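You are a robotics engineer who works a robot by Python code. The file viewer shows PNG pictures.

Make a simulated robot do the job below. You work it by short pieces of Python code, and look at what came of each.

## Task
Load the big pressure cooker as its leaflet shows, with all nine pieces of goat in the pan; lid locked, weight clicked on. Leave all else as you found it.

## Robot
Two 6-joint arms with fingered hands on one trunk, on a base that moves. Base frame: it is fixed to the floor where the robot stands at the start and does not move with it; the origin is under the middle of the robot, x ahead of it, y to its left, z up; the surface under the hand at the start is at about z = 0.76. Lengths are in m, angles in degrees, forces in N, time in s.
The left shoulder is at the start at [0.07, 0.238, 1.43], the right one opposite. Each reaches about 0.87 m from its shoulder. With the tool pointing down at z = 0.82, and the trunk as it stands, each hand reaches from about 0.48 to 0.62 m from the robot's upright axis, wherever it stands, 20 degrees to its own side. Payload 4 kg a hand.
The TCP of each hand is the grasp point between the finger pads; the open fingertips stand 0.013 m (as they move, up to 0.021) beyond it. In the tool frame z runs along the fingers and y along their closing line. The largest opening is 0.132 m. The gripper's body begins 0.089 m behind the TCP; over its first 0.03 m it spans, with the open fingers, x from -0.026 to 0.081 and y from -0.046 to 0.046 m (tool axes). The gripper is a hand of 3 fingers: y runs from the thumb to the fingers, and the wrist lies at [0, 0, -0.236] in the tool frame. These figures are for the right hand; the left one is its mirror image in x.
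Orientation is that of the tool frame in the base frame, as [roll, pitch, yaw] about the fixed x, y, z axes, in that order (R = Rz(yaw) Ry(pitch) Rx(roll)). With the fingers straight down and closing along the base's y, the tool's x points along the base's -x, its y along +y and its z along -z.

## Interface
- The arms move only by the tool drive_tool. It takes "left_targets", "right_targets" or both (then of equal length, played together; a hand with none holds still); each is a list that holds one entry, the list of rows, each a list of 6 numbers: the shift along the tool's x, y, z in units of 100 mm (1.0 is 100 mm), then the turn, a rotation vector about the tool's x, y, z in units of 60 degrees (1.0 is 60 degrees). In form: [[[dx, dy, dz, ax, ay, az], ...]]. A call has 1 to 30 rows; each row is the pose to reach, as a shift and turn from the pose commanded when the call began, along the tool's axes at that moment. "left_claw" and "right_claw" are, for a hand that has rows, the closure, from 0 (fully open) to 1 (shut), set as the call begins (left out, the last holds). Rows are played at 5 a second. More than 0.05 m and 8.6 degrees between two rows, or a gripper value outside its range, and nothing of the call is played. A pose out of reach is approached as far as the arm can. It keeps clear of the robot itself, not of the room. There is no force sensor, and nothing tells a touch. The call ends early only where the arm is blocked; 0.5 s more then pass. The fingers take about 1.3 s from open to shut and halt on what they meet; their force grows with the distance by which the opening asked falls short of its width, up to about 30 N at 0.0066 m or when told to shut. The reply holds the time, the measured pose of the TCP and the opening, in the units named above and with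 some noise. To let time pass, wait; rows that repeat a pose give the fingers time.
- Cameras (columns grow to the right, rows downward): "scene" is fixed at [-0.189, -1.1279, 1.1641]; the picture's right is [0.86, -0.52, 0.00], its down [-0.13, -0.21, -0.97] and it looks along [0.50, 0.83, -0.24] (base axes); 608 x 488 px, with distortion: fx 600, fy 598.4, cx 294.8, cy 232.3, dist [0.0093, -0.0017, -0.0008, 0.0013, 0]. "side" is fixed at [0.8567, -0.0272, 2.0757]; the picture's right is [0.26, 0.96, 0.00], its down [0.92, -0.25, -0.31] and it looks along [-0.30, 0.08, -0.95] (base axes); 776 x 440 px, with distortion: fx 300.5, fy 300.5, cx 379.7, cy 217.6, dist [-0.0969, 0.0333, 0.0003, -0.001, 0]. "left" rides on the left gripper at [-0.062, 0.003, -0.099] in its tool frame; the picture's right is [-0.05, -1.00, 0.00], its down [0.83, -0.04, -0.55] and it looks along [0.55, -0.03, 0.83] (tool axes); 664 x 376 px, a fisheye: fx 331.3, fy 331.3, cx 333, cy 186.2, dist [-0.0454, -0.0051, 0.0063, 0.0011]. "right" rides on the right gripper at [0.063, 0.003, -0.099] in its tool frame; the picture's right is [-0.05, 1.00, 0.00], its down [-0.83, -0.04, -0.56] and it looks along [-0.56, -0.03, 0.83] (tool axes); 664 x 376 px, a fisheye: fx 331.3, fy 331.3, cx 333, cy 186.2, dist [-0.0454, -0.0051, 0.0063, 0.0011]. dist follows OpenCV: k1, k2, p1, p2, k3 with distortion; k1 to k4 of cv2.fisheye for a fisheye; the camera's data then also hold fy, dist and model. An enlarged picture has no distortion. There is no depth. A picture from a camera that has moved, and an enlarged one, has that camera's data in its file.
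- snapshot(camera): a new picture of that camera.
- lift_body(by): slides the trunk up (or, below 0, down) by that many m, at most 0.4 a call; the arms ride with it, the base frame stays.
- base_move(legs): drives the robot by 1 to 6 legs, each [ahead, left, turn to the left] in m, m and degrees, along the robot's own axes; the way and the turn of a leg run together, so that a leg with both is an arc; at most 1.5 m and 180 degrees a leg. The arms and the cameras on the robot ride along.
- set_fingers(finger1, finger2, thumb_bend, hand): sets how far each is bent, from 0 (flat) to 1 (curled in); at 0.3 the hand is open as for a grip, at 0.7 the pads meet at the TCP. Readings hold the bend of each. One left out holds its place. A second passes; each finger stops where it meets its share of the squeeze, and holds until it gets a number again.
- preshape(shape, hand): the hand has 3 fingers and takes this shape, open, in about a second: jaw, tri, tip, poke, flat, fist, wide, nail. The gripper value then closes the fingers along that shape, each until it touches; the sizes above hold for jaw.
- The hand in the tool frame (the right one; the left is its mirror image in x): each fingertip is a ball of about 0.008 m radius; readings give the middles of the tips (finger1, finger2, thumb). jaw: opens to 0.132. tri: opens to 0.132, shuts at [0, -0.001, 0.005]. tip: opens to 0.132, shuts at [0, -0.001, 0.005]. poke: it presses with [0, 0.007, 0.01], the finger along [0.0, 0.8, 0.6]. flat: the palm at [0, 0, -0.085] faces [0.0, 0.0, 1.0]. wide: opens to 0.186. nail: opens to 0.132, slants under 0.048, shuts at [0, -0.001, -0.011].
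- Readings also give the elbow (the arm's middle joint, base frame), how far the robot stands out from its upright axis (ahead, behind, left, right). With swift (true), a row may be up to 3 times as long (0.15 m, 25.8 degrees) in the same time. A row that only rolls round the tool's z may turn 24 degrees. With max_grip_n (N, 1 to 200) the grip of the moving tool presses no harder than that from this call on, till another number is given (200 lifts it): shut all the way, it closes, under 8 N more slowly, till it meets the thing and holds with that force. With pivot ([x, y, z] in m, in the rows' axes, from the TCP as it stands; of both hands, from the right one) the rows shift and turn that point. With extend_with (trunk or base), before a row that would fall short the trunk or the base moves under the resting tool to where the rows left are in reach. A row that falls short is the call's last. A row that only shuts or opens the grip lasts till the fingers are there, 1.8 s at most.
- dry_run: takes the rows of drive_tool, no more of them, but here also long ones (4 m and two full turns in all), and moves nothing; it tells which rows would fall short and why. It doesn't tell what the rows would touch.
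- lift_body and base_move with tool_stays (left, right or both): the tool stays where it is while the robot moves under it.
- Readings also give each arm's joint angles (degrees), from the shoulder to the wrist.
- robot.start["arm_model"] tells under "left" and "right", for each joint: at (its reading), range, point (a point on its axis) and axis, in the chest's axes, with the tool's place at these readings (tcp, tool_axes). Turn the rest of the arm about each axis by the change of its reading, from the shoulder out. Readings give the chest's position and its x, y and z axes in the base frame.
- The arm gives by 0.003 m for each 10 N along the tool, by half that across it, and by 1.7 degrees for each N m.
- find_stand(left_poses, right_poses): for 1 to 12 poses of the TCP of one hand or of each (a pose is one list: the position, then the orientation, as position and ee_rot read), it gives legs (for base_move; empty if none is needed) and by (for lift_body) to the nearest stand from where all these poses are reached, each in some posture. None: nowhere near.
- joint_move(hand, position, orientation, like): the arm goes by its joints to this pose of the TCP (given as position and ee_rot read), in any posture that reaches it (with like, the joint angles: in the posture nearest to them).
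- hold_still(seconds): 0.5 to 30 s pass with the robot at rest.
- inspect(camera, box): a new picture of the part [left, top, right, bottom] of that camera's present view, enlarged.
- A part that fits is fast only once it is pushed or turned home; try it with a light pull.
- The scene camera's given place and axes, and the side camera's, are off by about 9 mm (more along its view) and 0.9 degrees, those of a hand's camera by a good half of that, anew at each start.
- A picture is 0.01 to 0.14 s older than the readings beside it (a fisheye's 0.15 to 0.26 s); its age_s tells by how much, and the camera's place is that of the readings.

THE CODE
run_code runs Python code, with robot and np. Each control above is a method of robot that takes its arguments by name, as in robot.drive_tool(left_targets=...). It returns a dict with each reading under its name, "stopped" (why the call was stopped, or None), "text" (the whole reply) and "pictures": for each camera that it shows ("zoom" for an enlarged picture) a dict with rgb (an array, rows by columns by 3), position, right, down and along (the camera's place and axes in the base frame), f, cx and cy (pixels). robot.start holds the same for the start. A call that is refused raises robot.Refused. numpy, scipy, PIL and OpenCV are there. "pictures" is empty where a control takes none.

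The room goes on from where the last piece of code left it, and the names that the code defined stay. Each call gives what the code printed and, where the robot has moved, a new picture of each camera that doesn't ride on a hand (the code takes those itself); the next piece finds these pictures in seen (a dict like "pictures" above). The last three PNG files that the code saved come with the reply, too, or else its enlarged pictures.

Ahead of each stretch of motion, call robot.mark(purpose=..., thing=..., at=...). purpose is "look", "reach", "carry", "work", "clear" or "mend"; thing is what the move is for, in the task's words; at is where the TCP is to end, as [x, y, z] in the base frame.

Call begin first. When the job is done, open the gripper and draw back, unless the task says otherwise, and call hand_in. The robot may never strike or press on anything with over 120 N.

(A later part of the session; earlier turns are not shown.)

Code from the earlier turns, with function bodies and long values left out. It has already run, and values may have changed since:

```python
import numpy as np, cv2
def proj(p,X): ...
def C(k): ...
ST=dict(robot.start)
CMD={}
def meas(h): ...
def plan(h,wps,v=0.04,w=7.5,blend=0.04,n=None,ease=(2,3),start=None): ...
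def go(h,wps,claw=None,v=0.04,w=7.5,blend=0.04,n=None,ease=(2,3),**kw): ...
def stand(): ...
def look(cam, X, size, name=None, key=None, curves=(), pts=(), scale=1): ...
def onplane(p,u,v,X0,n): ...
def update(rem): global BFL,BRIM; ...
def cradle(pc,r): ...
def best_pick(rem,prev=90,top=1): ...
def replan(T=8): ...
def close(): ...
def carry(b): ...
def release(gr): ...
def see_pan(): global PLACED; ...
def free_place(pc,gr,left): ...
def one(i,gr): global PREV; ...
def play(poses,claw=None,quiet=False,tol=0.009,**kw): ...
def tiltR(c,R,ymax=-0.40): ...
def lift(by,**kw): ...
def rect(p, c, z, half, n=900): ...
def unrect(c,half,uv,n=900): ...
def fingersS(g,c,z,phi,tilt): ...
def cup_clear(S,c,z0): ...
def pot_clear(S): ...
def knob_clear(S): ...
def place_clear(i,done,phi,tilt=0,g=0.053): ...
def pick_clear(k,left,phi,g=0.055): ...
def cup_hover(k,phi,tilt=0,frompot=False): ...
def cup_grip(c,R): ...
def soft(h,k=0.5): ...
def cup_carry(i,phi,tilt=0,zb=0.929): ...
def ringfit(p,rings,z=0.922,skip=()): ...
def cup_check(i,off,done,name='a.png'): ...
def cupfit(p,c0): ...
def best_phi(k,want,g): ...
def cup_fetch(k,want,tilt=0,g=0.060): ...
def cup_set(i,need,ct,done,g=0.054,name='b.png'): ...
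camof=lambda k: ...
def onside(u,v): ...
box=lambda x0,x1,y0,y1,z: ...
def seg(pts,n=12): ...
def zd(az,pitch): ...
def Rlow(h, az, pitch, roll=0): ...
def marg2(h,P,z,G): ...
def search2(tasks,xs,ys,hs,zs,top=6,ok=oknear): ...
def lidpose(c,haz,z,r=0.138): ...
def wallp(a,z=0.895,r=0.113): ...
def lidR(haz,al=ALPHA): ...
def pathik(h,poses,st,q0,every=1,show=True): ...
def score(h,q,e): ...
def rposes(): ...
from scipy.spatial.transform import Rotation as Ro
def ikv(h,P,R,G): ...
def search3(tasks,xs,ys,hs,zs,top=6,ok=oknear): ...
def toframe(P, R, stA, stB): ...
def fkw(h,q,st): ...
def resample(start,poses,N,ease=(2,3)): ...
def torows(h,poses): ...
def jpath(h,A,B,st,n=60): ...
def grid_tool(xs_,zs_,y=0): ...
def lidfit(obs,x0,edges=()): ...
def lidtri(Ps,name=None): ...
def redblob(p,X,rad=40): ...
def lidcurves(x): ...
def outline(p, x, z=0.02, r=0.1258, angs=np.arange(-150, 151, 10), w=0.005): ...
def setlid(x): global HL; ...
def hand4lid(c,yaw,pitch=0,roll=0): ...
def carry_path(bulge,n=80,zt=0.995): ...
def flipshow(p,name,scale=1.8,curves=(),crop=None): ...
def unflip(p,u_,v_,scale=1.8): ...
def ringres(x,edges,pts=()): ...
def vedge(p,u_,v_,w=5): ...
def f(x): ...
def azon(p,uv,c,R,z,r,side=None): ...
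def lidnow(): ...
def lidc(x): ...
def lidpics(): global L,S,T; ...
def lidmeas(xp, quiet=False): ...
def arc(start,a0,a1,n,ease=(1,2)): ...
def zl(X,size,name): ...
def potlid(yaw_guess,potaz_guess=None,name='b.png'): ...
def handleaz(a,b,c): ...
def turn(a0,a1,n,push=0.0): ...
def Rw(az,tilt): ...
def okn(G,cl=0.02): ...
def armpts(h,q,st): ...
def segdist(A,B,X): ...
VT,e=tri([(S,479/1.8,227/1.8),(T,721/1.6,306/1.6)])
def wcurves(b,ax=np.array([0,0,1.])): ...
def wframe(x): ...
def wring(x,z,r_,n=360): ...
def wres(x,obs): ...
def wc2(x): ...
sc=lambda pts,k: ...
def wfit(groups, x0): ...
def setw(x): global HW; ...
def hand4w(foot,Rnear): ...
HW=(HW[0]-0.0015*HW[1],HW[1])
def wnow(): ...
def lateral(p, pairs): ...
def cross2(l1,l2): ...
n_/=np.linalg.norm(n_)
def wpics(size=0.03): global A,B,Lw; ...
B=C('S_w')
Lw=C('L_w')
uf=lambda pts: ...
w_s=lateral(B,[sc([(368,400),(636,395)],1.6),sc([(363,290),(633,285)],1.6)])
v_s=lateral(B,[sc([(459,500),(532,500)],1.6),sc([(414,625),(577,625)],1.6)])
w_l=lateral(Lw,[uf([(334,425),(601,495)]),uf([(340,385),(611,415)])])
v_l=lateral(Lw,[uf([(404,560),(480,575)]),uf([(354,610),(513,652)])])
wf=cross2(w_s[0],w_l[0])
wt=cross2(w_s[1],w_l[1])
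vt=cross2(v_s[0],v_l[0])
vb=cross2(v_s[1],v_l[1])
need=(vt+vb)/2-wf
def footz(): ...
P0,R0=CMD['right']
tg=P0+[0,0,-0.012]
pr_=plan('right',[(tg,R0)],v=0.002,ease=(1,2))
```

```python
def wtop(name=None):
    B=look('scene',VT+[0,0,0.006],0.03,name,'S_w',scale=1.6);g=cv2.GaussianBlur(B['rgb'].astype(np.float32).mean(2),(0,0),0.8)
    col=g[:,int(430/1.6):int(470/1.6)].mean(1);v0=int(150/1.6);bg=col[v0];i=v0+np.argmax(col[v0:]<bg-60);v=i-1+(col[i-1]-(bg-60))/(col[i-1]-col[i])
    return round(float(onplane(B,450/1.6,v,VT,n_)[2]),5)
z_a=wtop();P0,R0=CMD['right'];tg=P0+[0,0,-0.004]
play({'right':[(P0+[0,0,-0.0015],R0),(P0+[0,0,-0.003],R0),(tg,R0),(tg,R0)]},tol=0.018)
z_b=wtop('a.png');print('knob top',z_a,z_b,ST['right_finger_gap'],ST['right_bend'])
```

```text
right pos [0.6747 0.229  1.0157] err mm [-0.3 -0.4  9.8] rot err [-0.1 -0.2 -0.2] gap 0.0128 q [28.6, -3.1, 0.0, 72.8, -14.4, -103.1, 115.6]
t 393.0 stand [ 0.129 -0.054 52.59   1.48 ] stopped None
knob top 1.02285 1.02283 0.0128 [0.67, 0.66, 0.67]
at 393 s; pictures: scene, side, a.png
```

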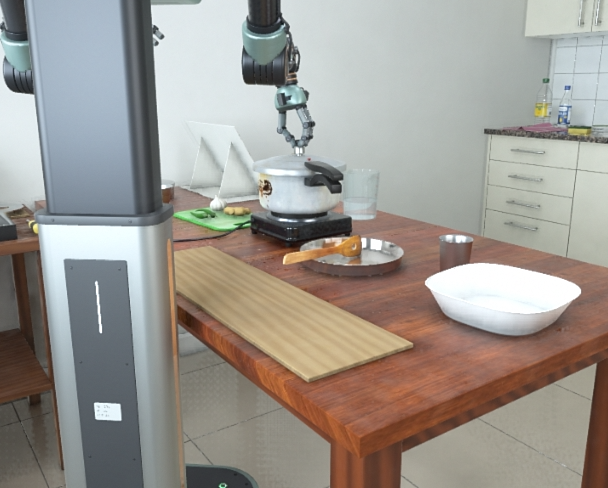

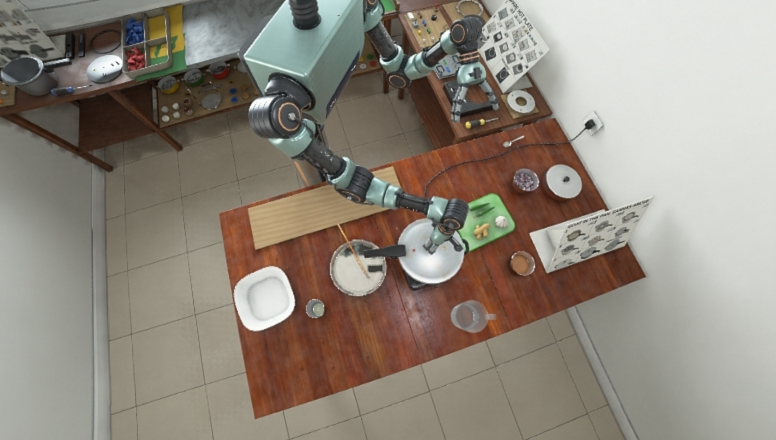

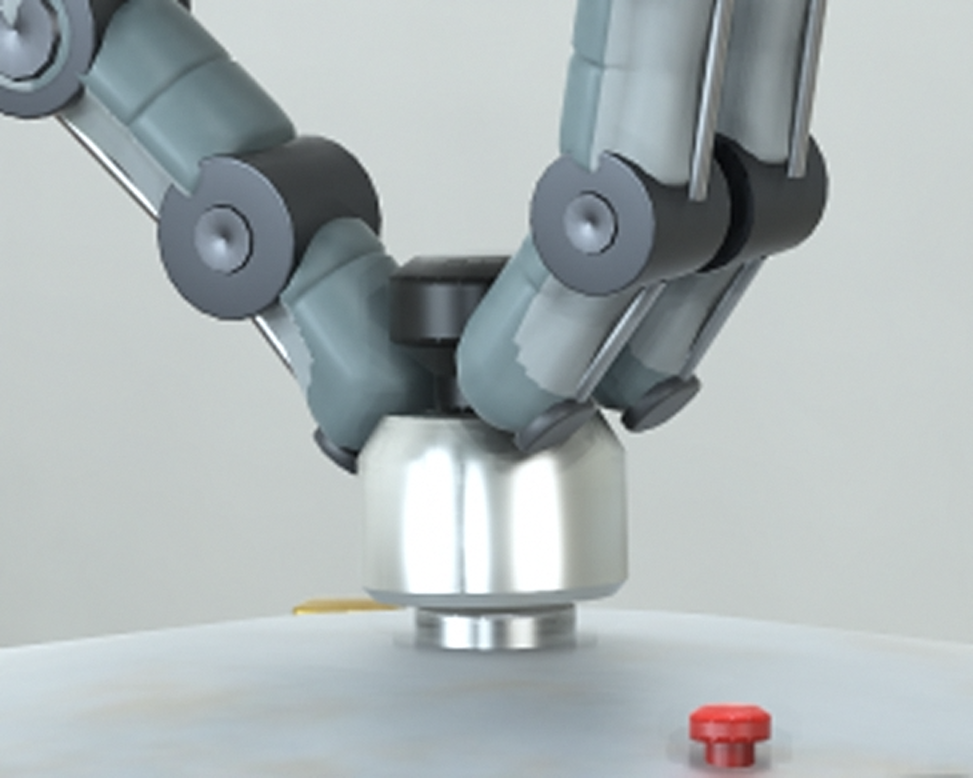

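```python
P0,R0=CMD['right'];tg=P0.copy();tg[2]=1.0178
robot.mark(purpose='work',thing='weight',at=[float(v) for v in tg])
pr_=plan('right',[(tg,R0)],v=0.003,ease=(1,3))
play({'right':pr_+[pr_[-1]]})
z_c=wtop('a.png');print('knob top',z_b,z_c,ST['right_finger_gap'],ST['right_bend'])
```

```text
right pos [0.6749 0.2297 1.0175] err mm [-0.1  0.3 -0.3] rot err [-0.4  0.  -0.3] gap 0.0124 q [28.1, -3.1, 0.0, 74.4, -14.3, -104.2, 115.3]
t 394.5 stand [ 0.132 -0.051 52.598  1.48 ] stopped None
knob top 1.02283 1.02456 0.0124 [0.67, 0.67, 0.67]
at 395 s; pictures: scene, side, a.png
```

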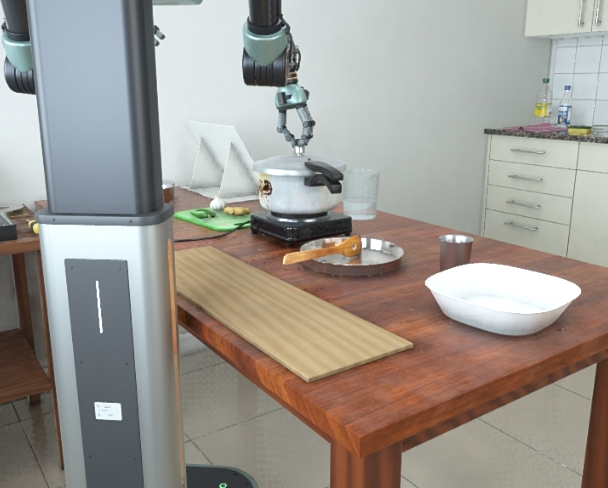

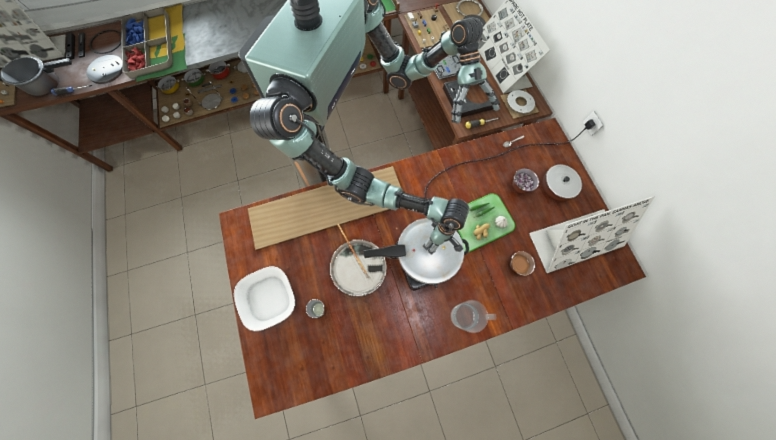

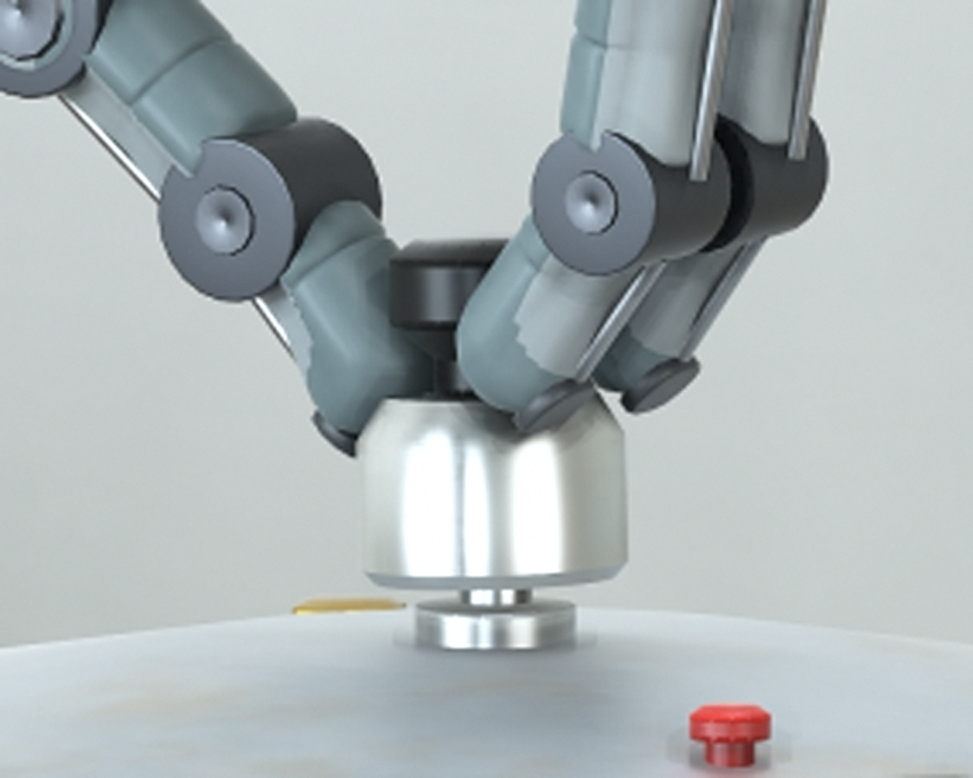

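```python
P0,R0=CMD['right']
play({'right':[(P0+[0,0,d],R0) for d in (0.0007,0.0014,0.002,0.002)]})
z_d=wtop('a.png');print('knob top',z_c,z_d,ST['right_finger_gap'],ST['right_bend'])
Lw=look('left',VT+[0,0,0.003],0.035,None,'L_w');flipshow(Lw,'b.png',1.5)
```

```text
right pos [0.6758 0.2289 1.0209] err mm [ 0.8 -0.5  1.1] rot err [-0.4  0.  -0.3] gap 0.0124 q [28.3, -3.1, 0.0, 74.6, -14.3, -104.6, 115.2]
t 395.4 stand [ 0.132 -0.052 52.59   1.48 ] stopped None
knob top 1.02456 1.02679 0.0124 [0.67, 0.67, 0.67]
at 395 s; pictures: scene, side, a.png, b.png
```

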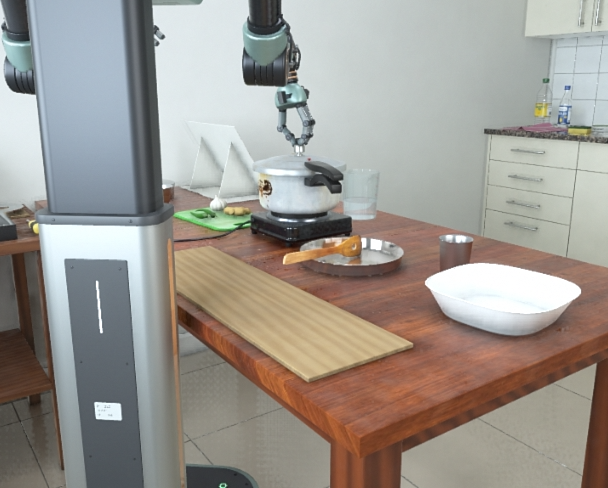

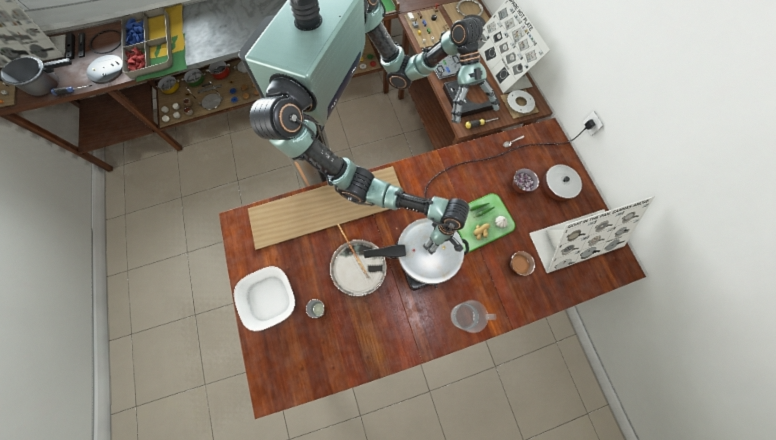

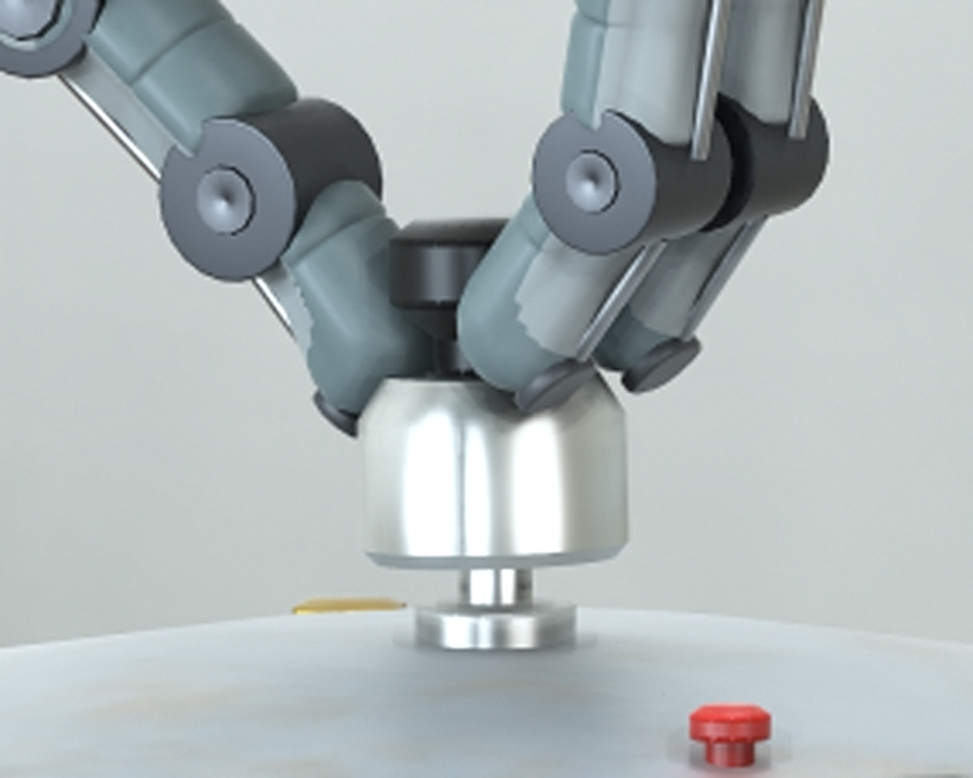

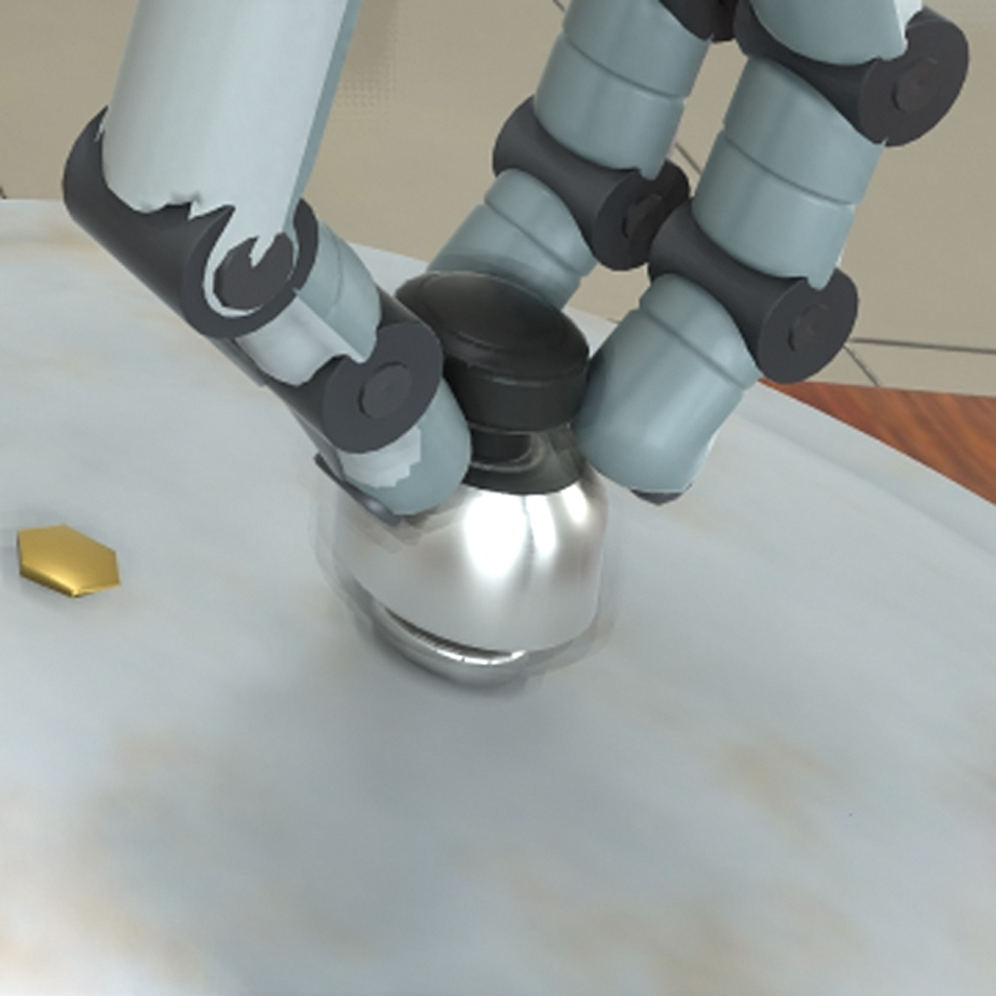

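```python
P0,R0=CMD['right'];foot=P0+R0@HW[0]
Q=Ro.from_rotvec(np.radians(1.5)*np.cross([0,0,1.],[0.8,-0.6,0])).as_matrix()
Pu=foot+Q@(P0-foot)+[0,0,0.0175];Ru=Q@R0
robot.mark(purpose='mend',thing='weight',at=[float(v) for v in Pu])
go('right',[(P0+[0,0,0.011],R0,0.002),(Pu,Ru)],v=0.004,w=1.0,ease=(1,2))
wpics();print(wtop())
```

```text
right pos [0.6764 0.2282 1.0375] err mm [ 0.7 -0.7  0. ] rot err [-0.4 -0.3 -0.1] gap 0.0124 q [28.6, -2.5, 0.0, 77.5, -12.7, -107.6, 114.5]
t 397.1 stand [ 0.132 -0.052 52.59   1.48 ] stopped None
1.03744
at 397 s; pictures: scene, side, a.png, b.png
```

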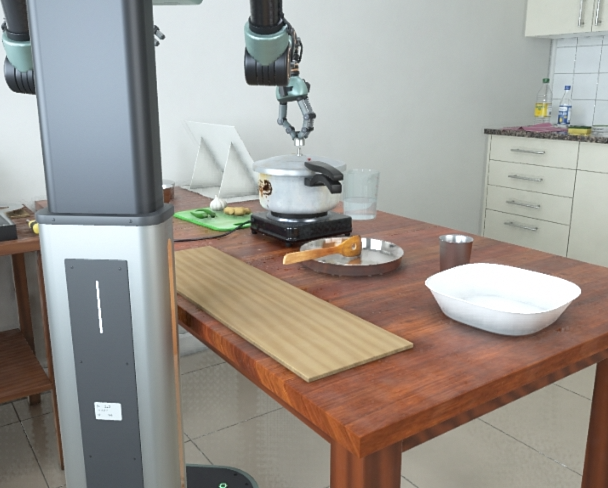

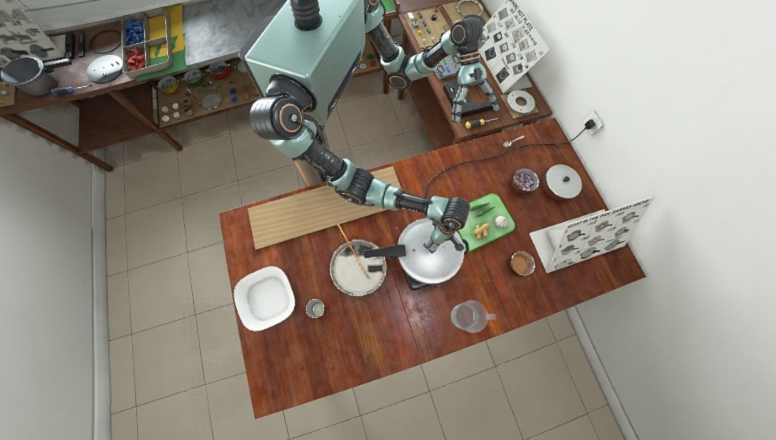

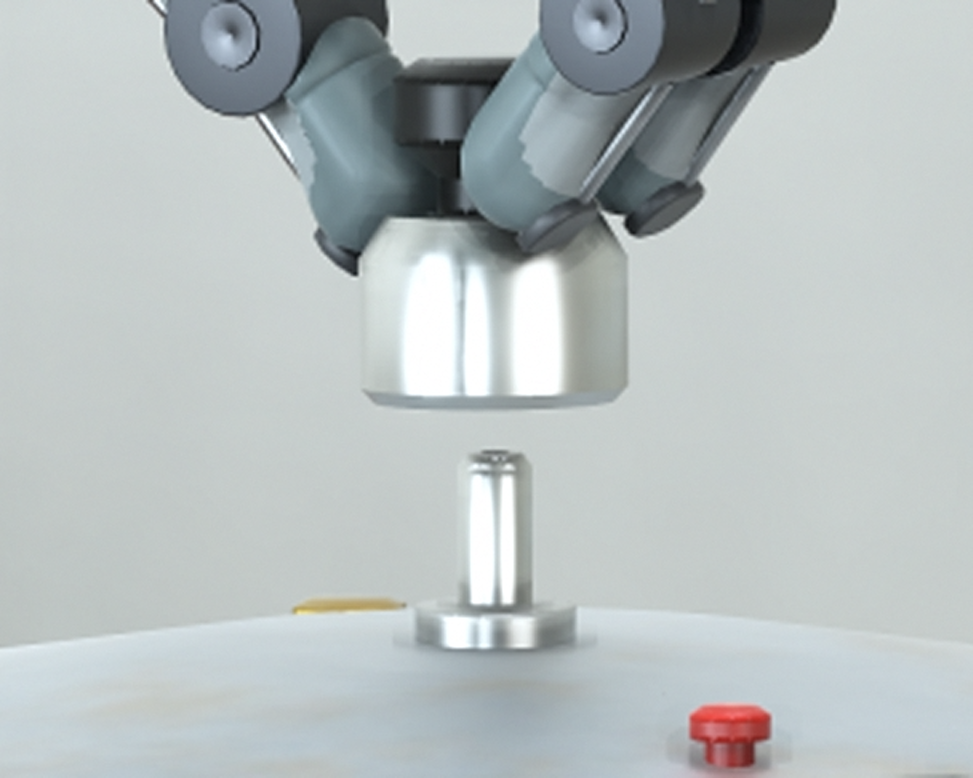

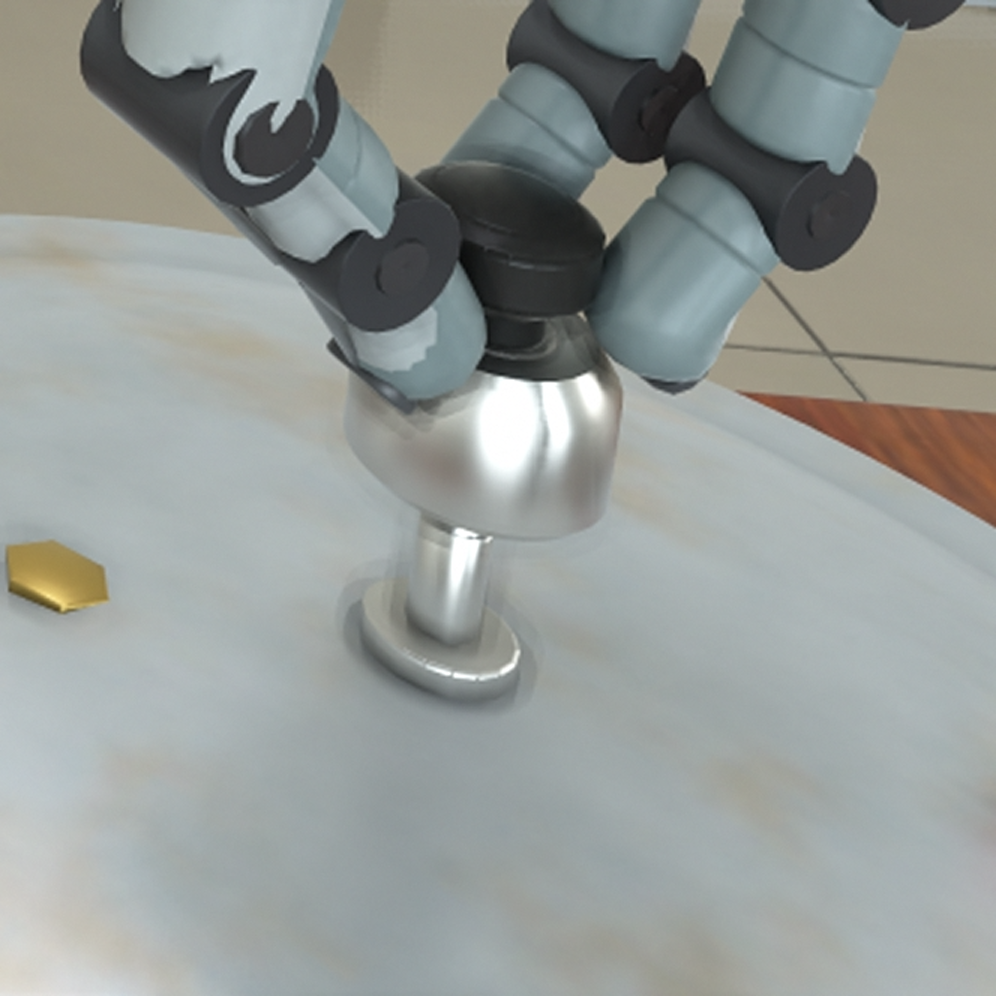

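```python
def wtop(name=None):
    B=look('scene',VT+[0,0,0.006],0.03,name,'S_w',scale=1.6);g=cv2.GaussianBlur(B['rgb'].astype(np.float32).mean(2),(0,0),0.8)
    col=g[:,int(435/1.6):int(465/1.6)].mean(1);v0=12;bg=col[v0];i=v0+np.argmax(col[v0:]<bg-60);v=i-1+(col[i-1]-(bg-60))/(col[i-1]-col[i])
    return round(float(onplane(B,450/1.6,v,VT,n_)[2]),5)
B=C('S_w');Lw=C('L_w');uf=lambda pts:[unflip(Lw,u_,v_,1.5) for u_,v_ in pts]
w_s=lateral(B,[sc([(361,380),(629,380)],1.6)]);v_s=lateral(B,[sc([(459,500),(532,500)],1.6),sc([(414,625),(577,625)],1.6)])
w_l=lateral(Lw,[uf([(344,422),(611,495)])]);v_l=lateral(Lw,[uf([(411,565),(487,580)]),uf([(361,617),(520,660)])])
wf=cross2(w_s[0],w_l[0]);need=(cross2(v_s[0],v_l[0])+cross2(v_s[1],v_l[1]))/2-wf;print('need mm',(need*1000).round(1))
P0,R0=CMD['right'];print('free',P0[2].round(4),wtop())
P1=P0+[*(0.7*need),0];P1[2]=1.0185
robot.mark(purpose='mend',thing='weight',at=[float(P1[0]),float(P1[1]),1.016])
go('right',[(np.array([P1[0],P1[1],P0[2]-0.003]),R0,0.001),(P1,R0)],v=0.003,ease=(1,2),quiet=True)
print('cmd',CMD['right'][0][2].round(4),'meas',meas('right')[0][2],'knob',wtop())
P2=P1.copy();P2[2]=1.0095
pr_=plan('right',[(P2,R0)],v=0.0015,ease=(1,1))
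play({'right':pr_+[pr_[-1]]*2},tol=0.015)
print('cmd',CMD['right'][0][2].round(4),'meas',meas('right')[0][2],'knob',wtop('a.png'))
Lw=look('left',VT+[0,0,0.003],0.035,None,'L_w');flipshow(Lw,'b.png',1.5)
```

```text
need mm [0.5 0.7]
free 1.0375 1.04448
cmd 1.0185 meas 1.0183 knob 1.02609
right pos [0.6764 0.2288 1.0148] err mm [ 0.4 -0.6  5.3] rot err [-0.2 -0.4 -0.2] gap 0.0125 q [28.4, -2.3, 0.0, 73.6, -12.2, -103.5, 115.4]
t 401.0 stand [ 0.131 -0.052 52.59   1.48 ] stopped None
cmd 1.0095 meas 1.0148 knob 1.02298
at 401 s; pictures: scene, side, a.png, b.png
```

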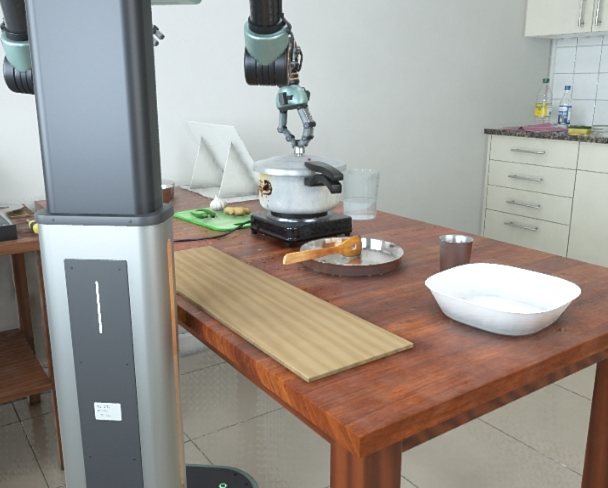

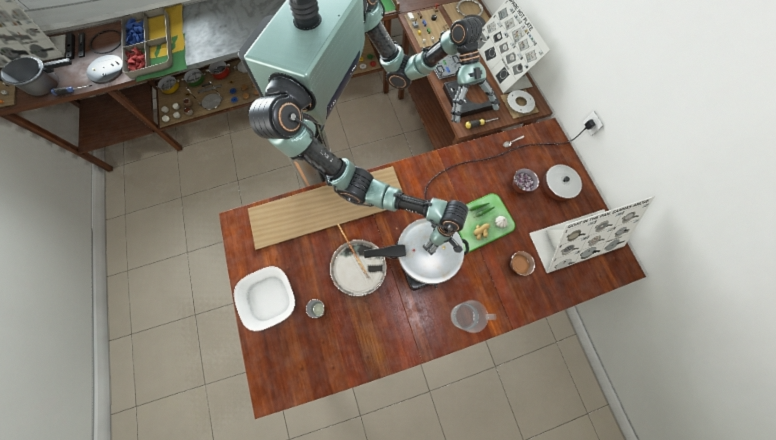

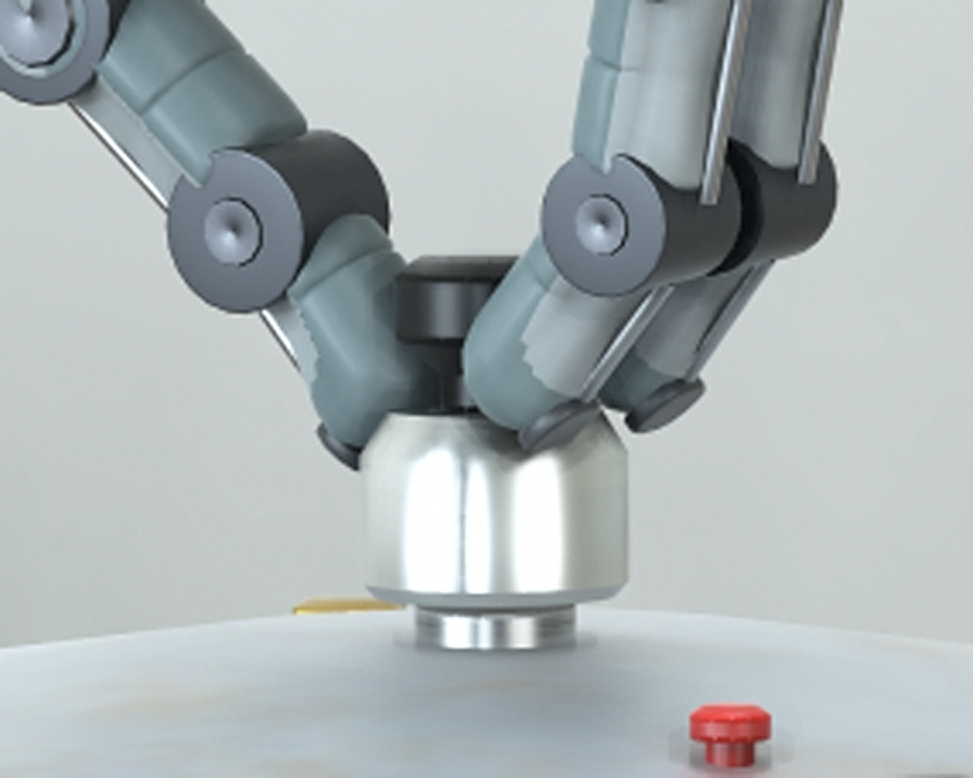

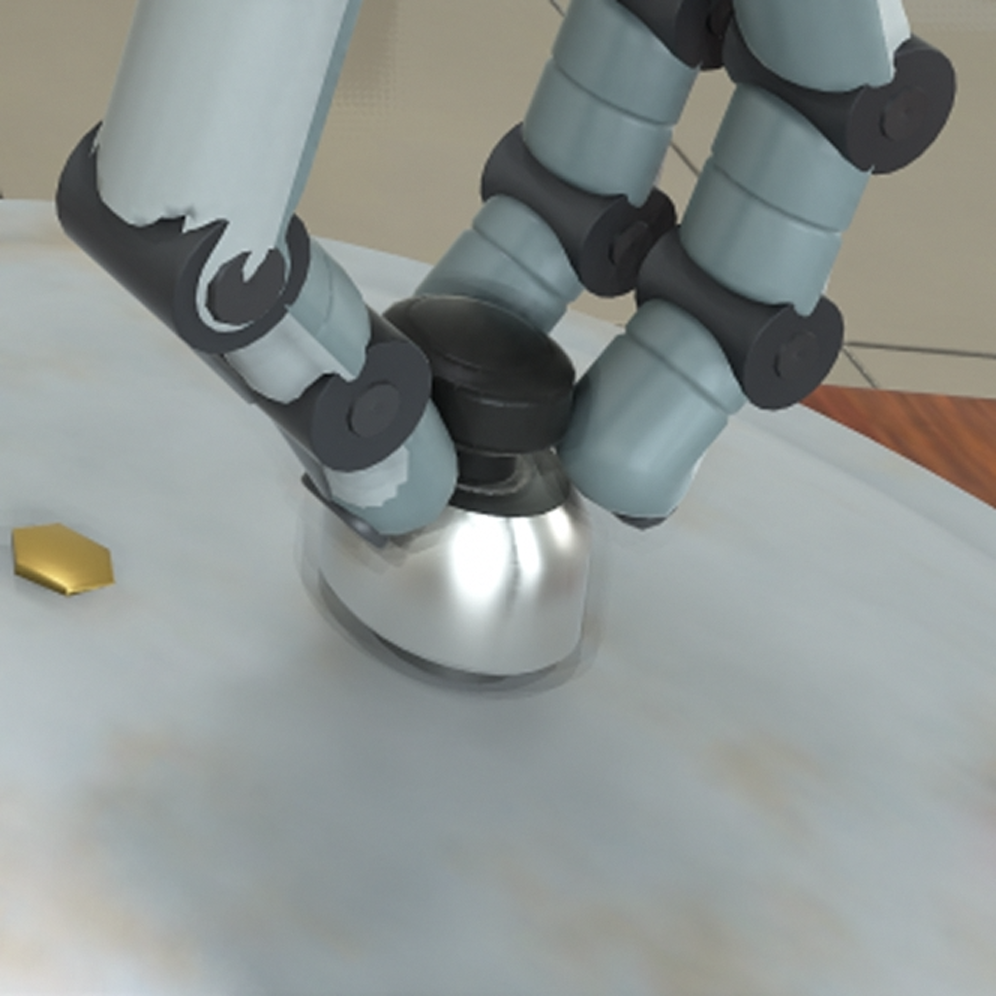

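```python
P0,R0=CMD['right']
def toz(z,v):
    t=CMD['right'][0].copy();t[2]=z;pr_=plan('right',[(t,R0)],v=v,ease=(1,3));play({'right':pr_},quiet=True,tol=0.015)
    k_=wtop();print('cmd %.4f meas %.4f knob %.5f  (if free: %.4f)'%(z,meas('right')[0][2],k_,max(z+0.007,1.0229)));return k_
robot.mark(purpose='work',thing='weight',at=[float(P0[0]),float(P0[1]),1.0167])
k1=toz(1.0167,0.002);wtop('a.png')
```

```text
cmd 1.0167 meas 1.0174 knob 1.02407  (if free: 1.0237)
at 403 s; pictures: scene, side, a.png
```

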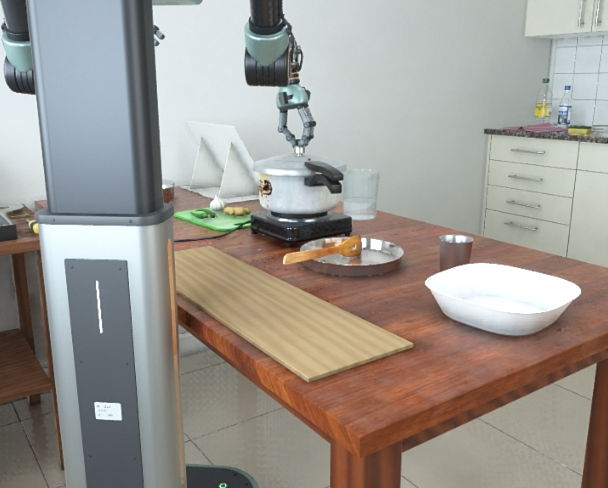

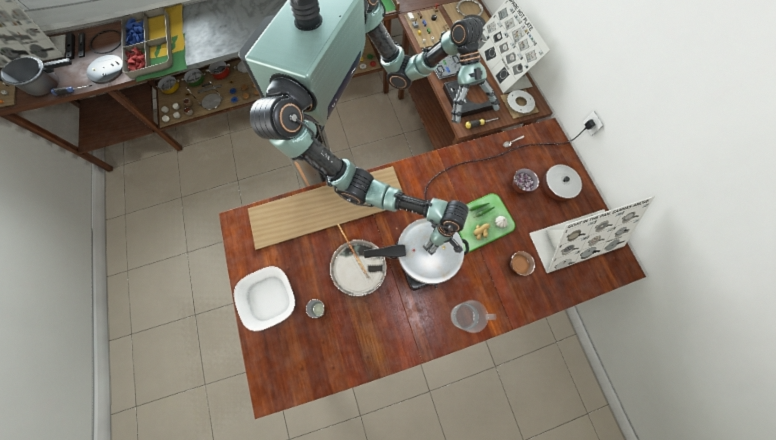

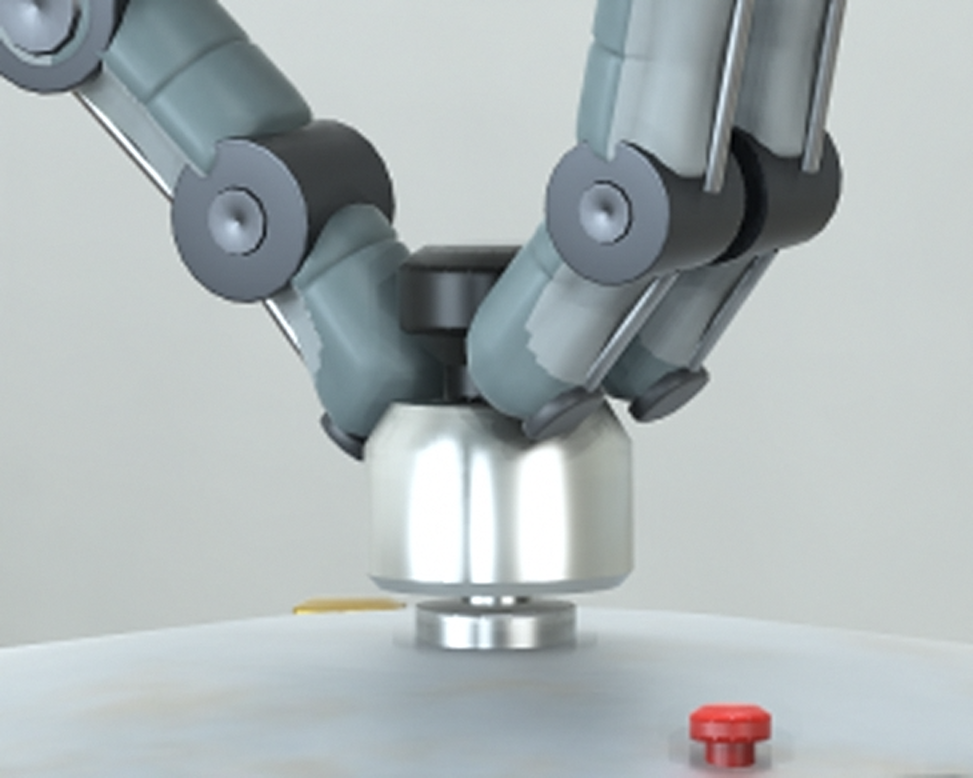

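```python
robot.mark(purpose='work',thing='weight',at=[float(P0[0]),float(P0[1]),1.014])
for z in (1.0145,1.002):
    k_=toz(z,0.002);print('   gap',ST['right_finger_gap'],ST['right_bend'],'stand',np.round(stand(),3))
B=look('scene',VT+[0,0,-0.008],0.018,'a.png','S_w4',scale=1.6);wtop('b.png')
```

```text
cmd 1.0145 meas 1.0163 knob 1.02362  (if free: 1.0229)
   gap 0.0123 [0.67, 0.67, 0.67] stand [ 0.131 -0.052 52.59   1.48 ]
cmd 1.0020 meas 1.0145 knob 1.02290  (if free: 1.0229)
   gap 0.0141 [0.66, 0.66, 0.67] stand [ 0.127 -0.056 52.598  1.48 ]
at 405 s; pictures: scene, side, a.png, b.png
```

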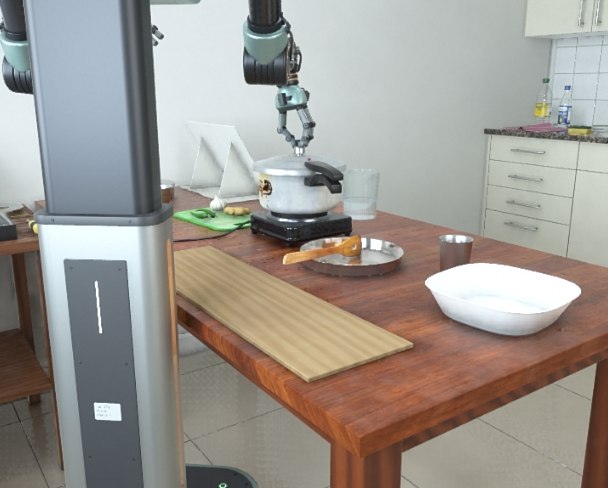

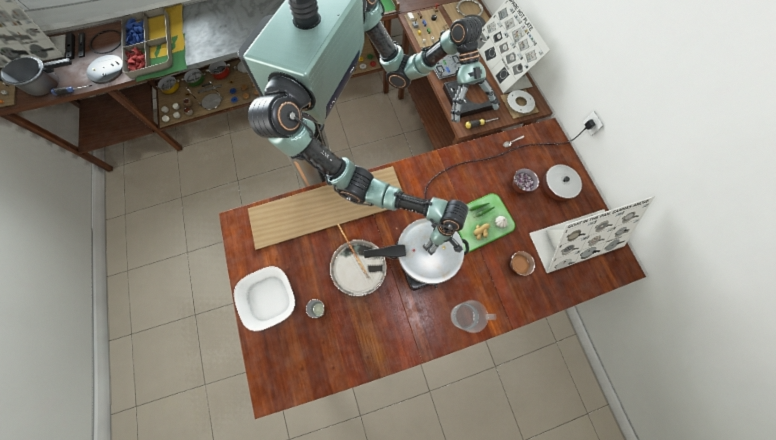

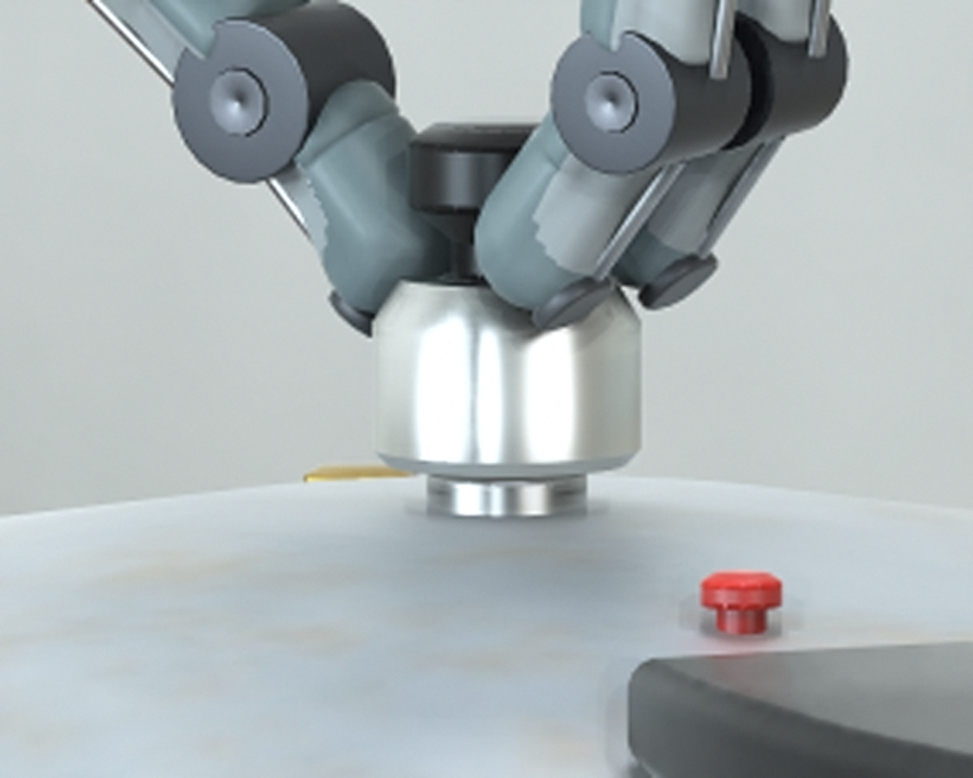

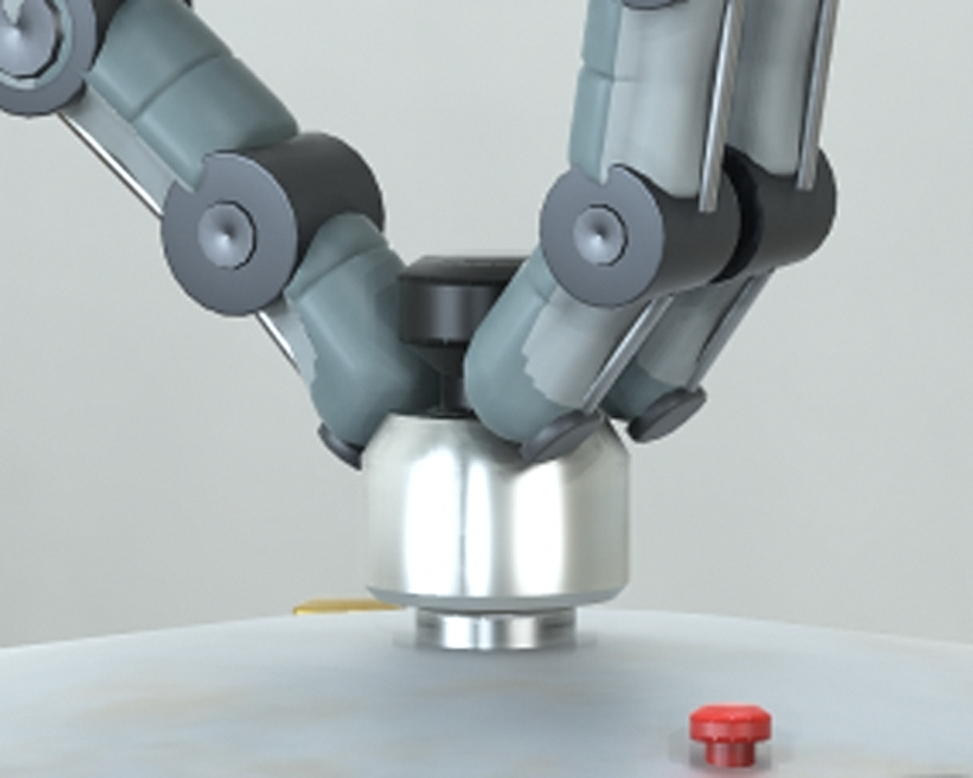

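```python
k_=toz(1.0145,0.003);print('   gap',ST['right_finger_gap'],ST['right_bend'],'stand',np.round(stand(),3));wtop('b.png')
```

```text
cmd 1.0145 meas 1.0148 knob 1.02296  (if free: 1.0229)
   gap 0.0139 [0.66, 0.66, 0.67] stand [ 0.132 -0.052 52.606  1.48 ]
at 406 s; pictures: scene, side, b.png
```

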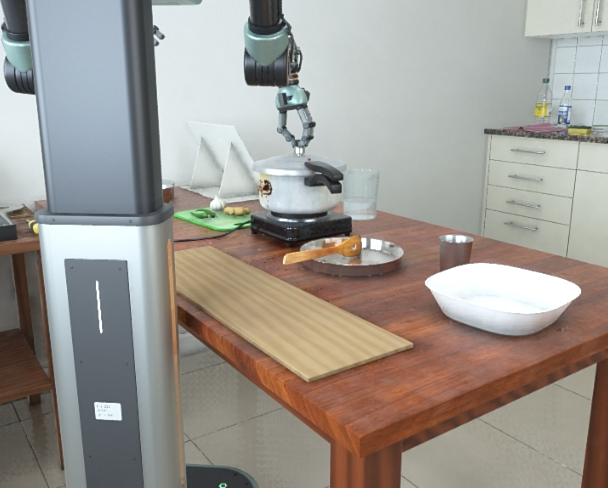

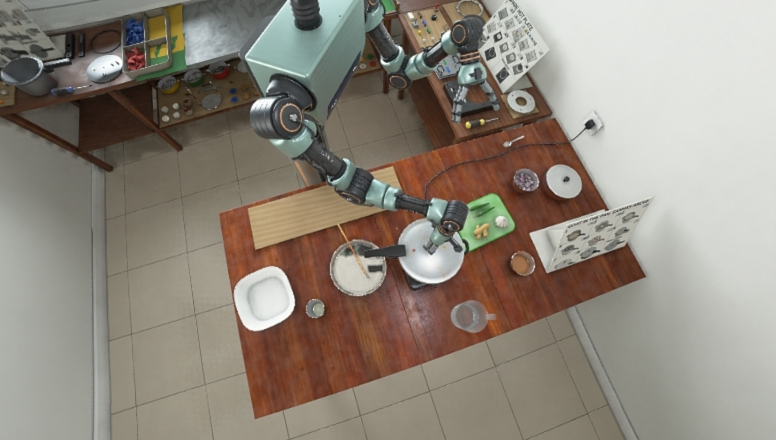

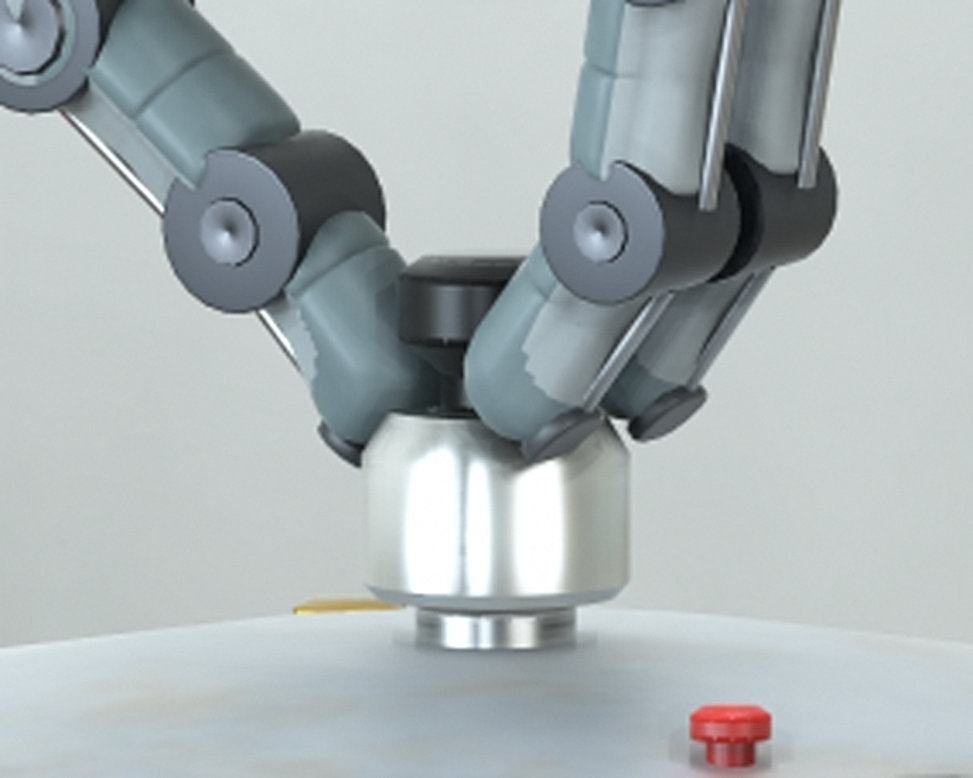

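```python
for z in (1.0154,1.0160,1.0166,1.0172):
    t=CMD['right'][0].copy();t[2]=z;play({'right':[(t,R0)]},quiet=True)
    k_=wtop();print('cmd %.4f meas %.4f knob %.5f'%(z,meas('right')[0][2],k_))
    if k_>1.0233: break
wtop('b.png')
```

```text
cmd 1.0154 meas 1.0148 knob 1.02296
cmd 1.0160 meas 1.0148 knob 1.02297
cmd 1.0166 meas 1.0165 knob 1.02437
at 407 s; pictures: scene, side, b.png
```

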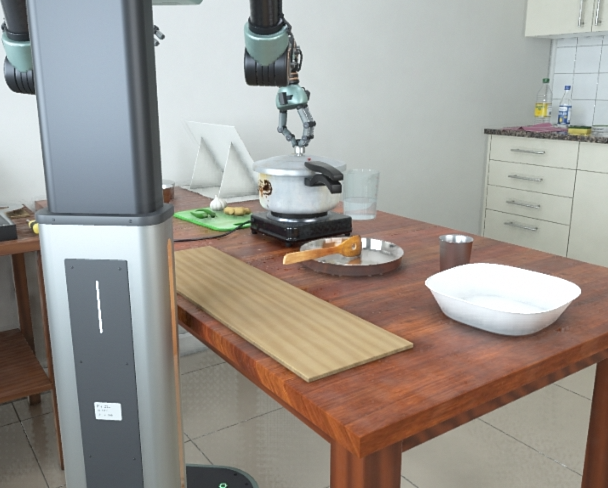

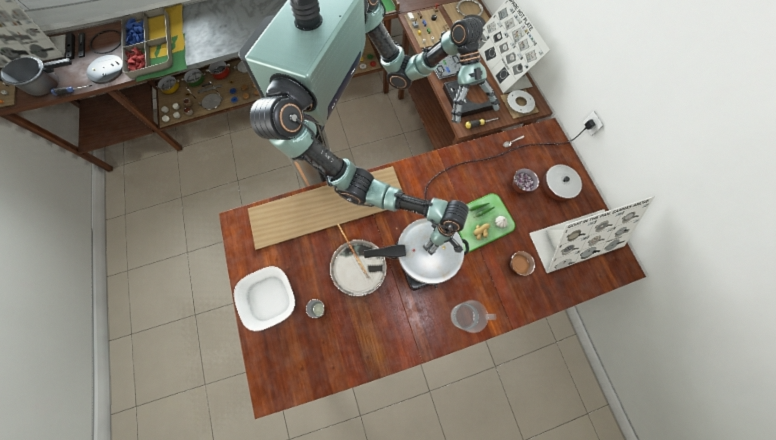

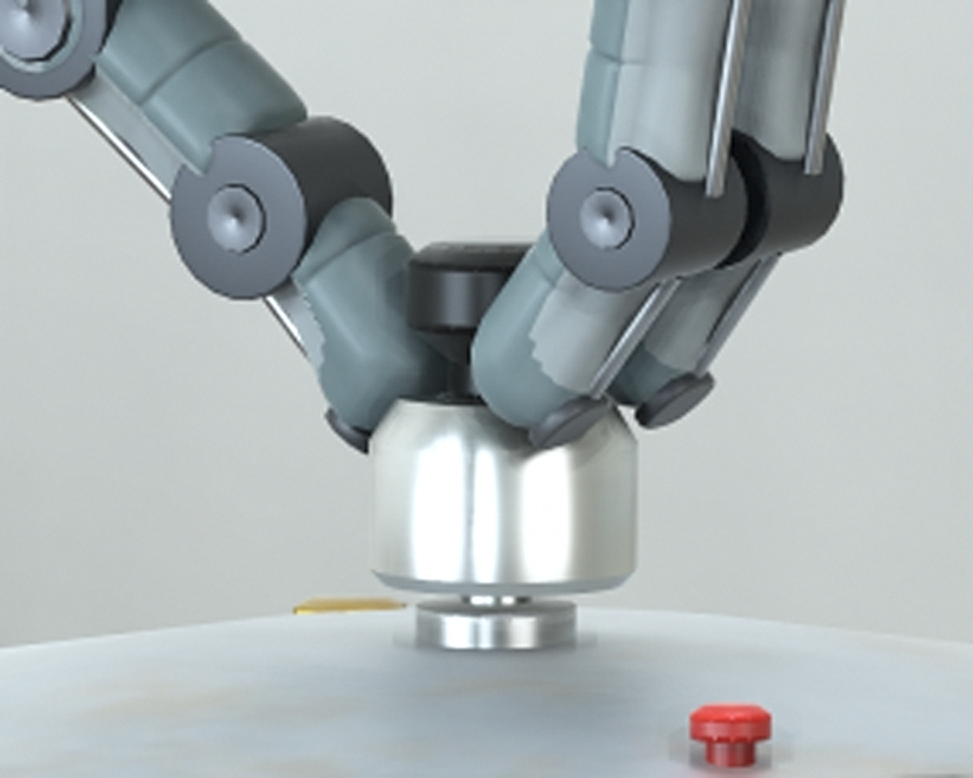

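```python
P0,R0=CMD['right'];Pu=P0+[-0.0007,0.0005,0.0195]
robot.mark(purpose='mend',thing='weight',at=[float(v) for v in Pu])
go('right',[(Pu,R0)],v=0.005,ease=(1,2))
wpics();print(CMD['right'][0][2],wtop())
```

```text
right pos [0.6765 0.2293 1.0355] err mm [ 1.2 -0.6 -0.6] rot err [-0.4 -0.4 -0.1] gap 0.0138 q [28.6, -2.4, 0.0, 77.2, -12.6, -107.3, 114.6]
t 409.0 stand [ 0.133 -0.052 52.59   1.479] stopped None
1.0361 1.04382
at 409 s; pictures: scene, side, a.png, b.png
```

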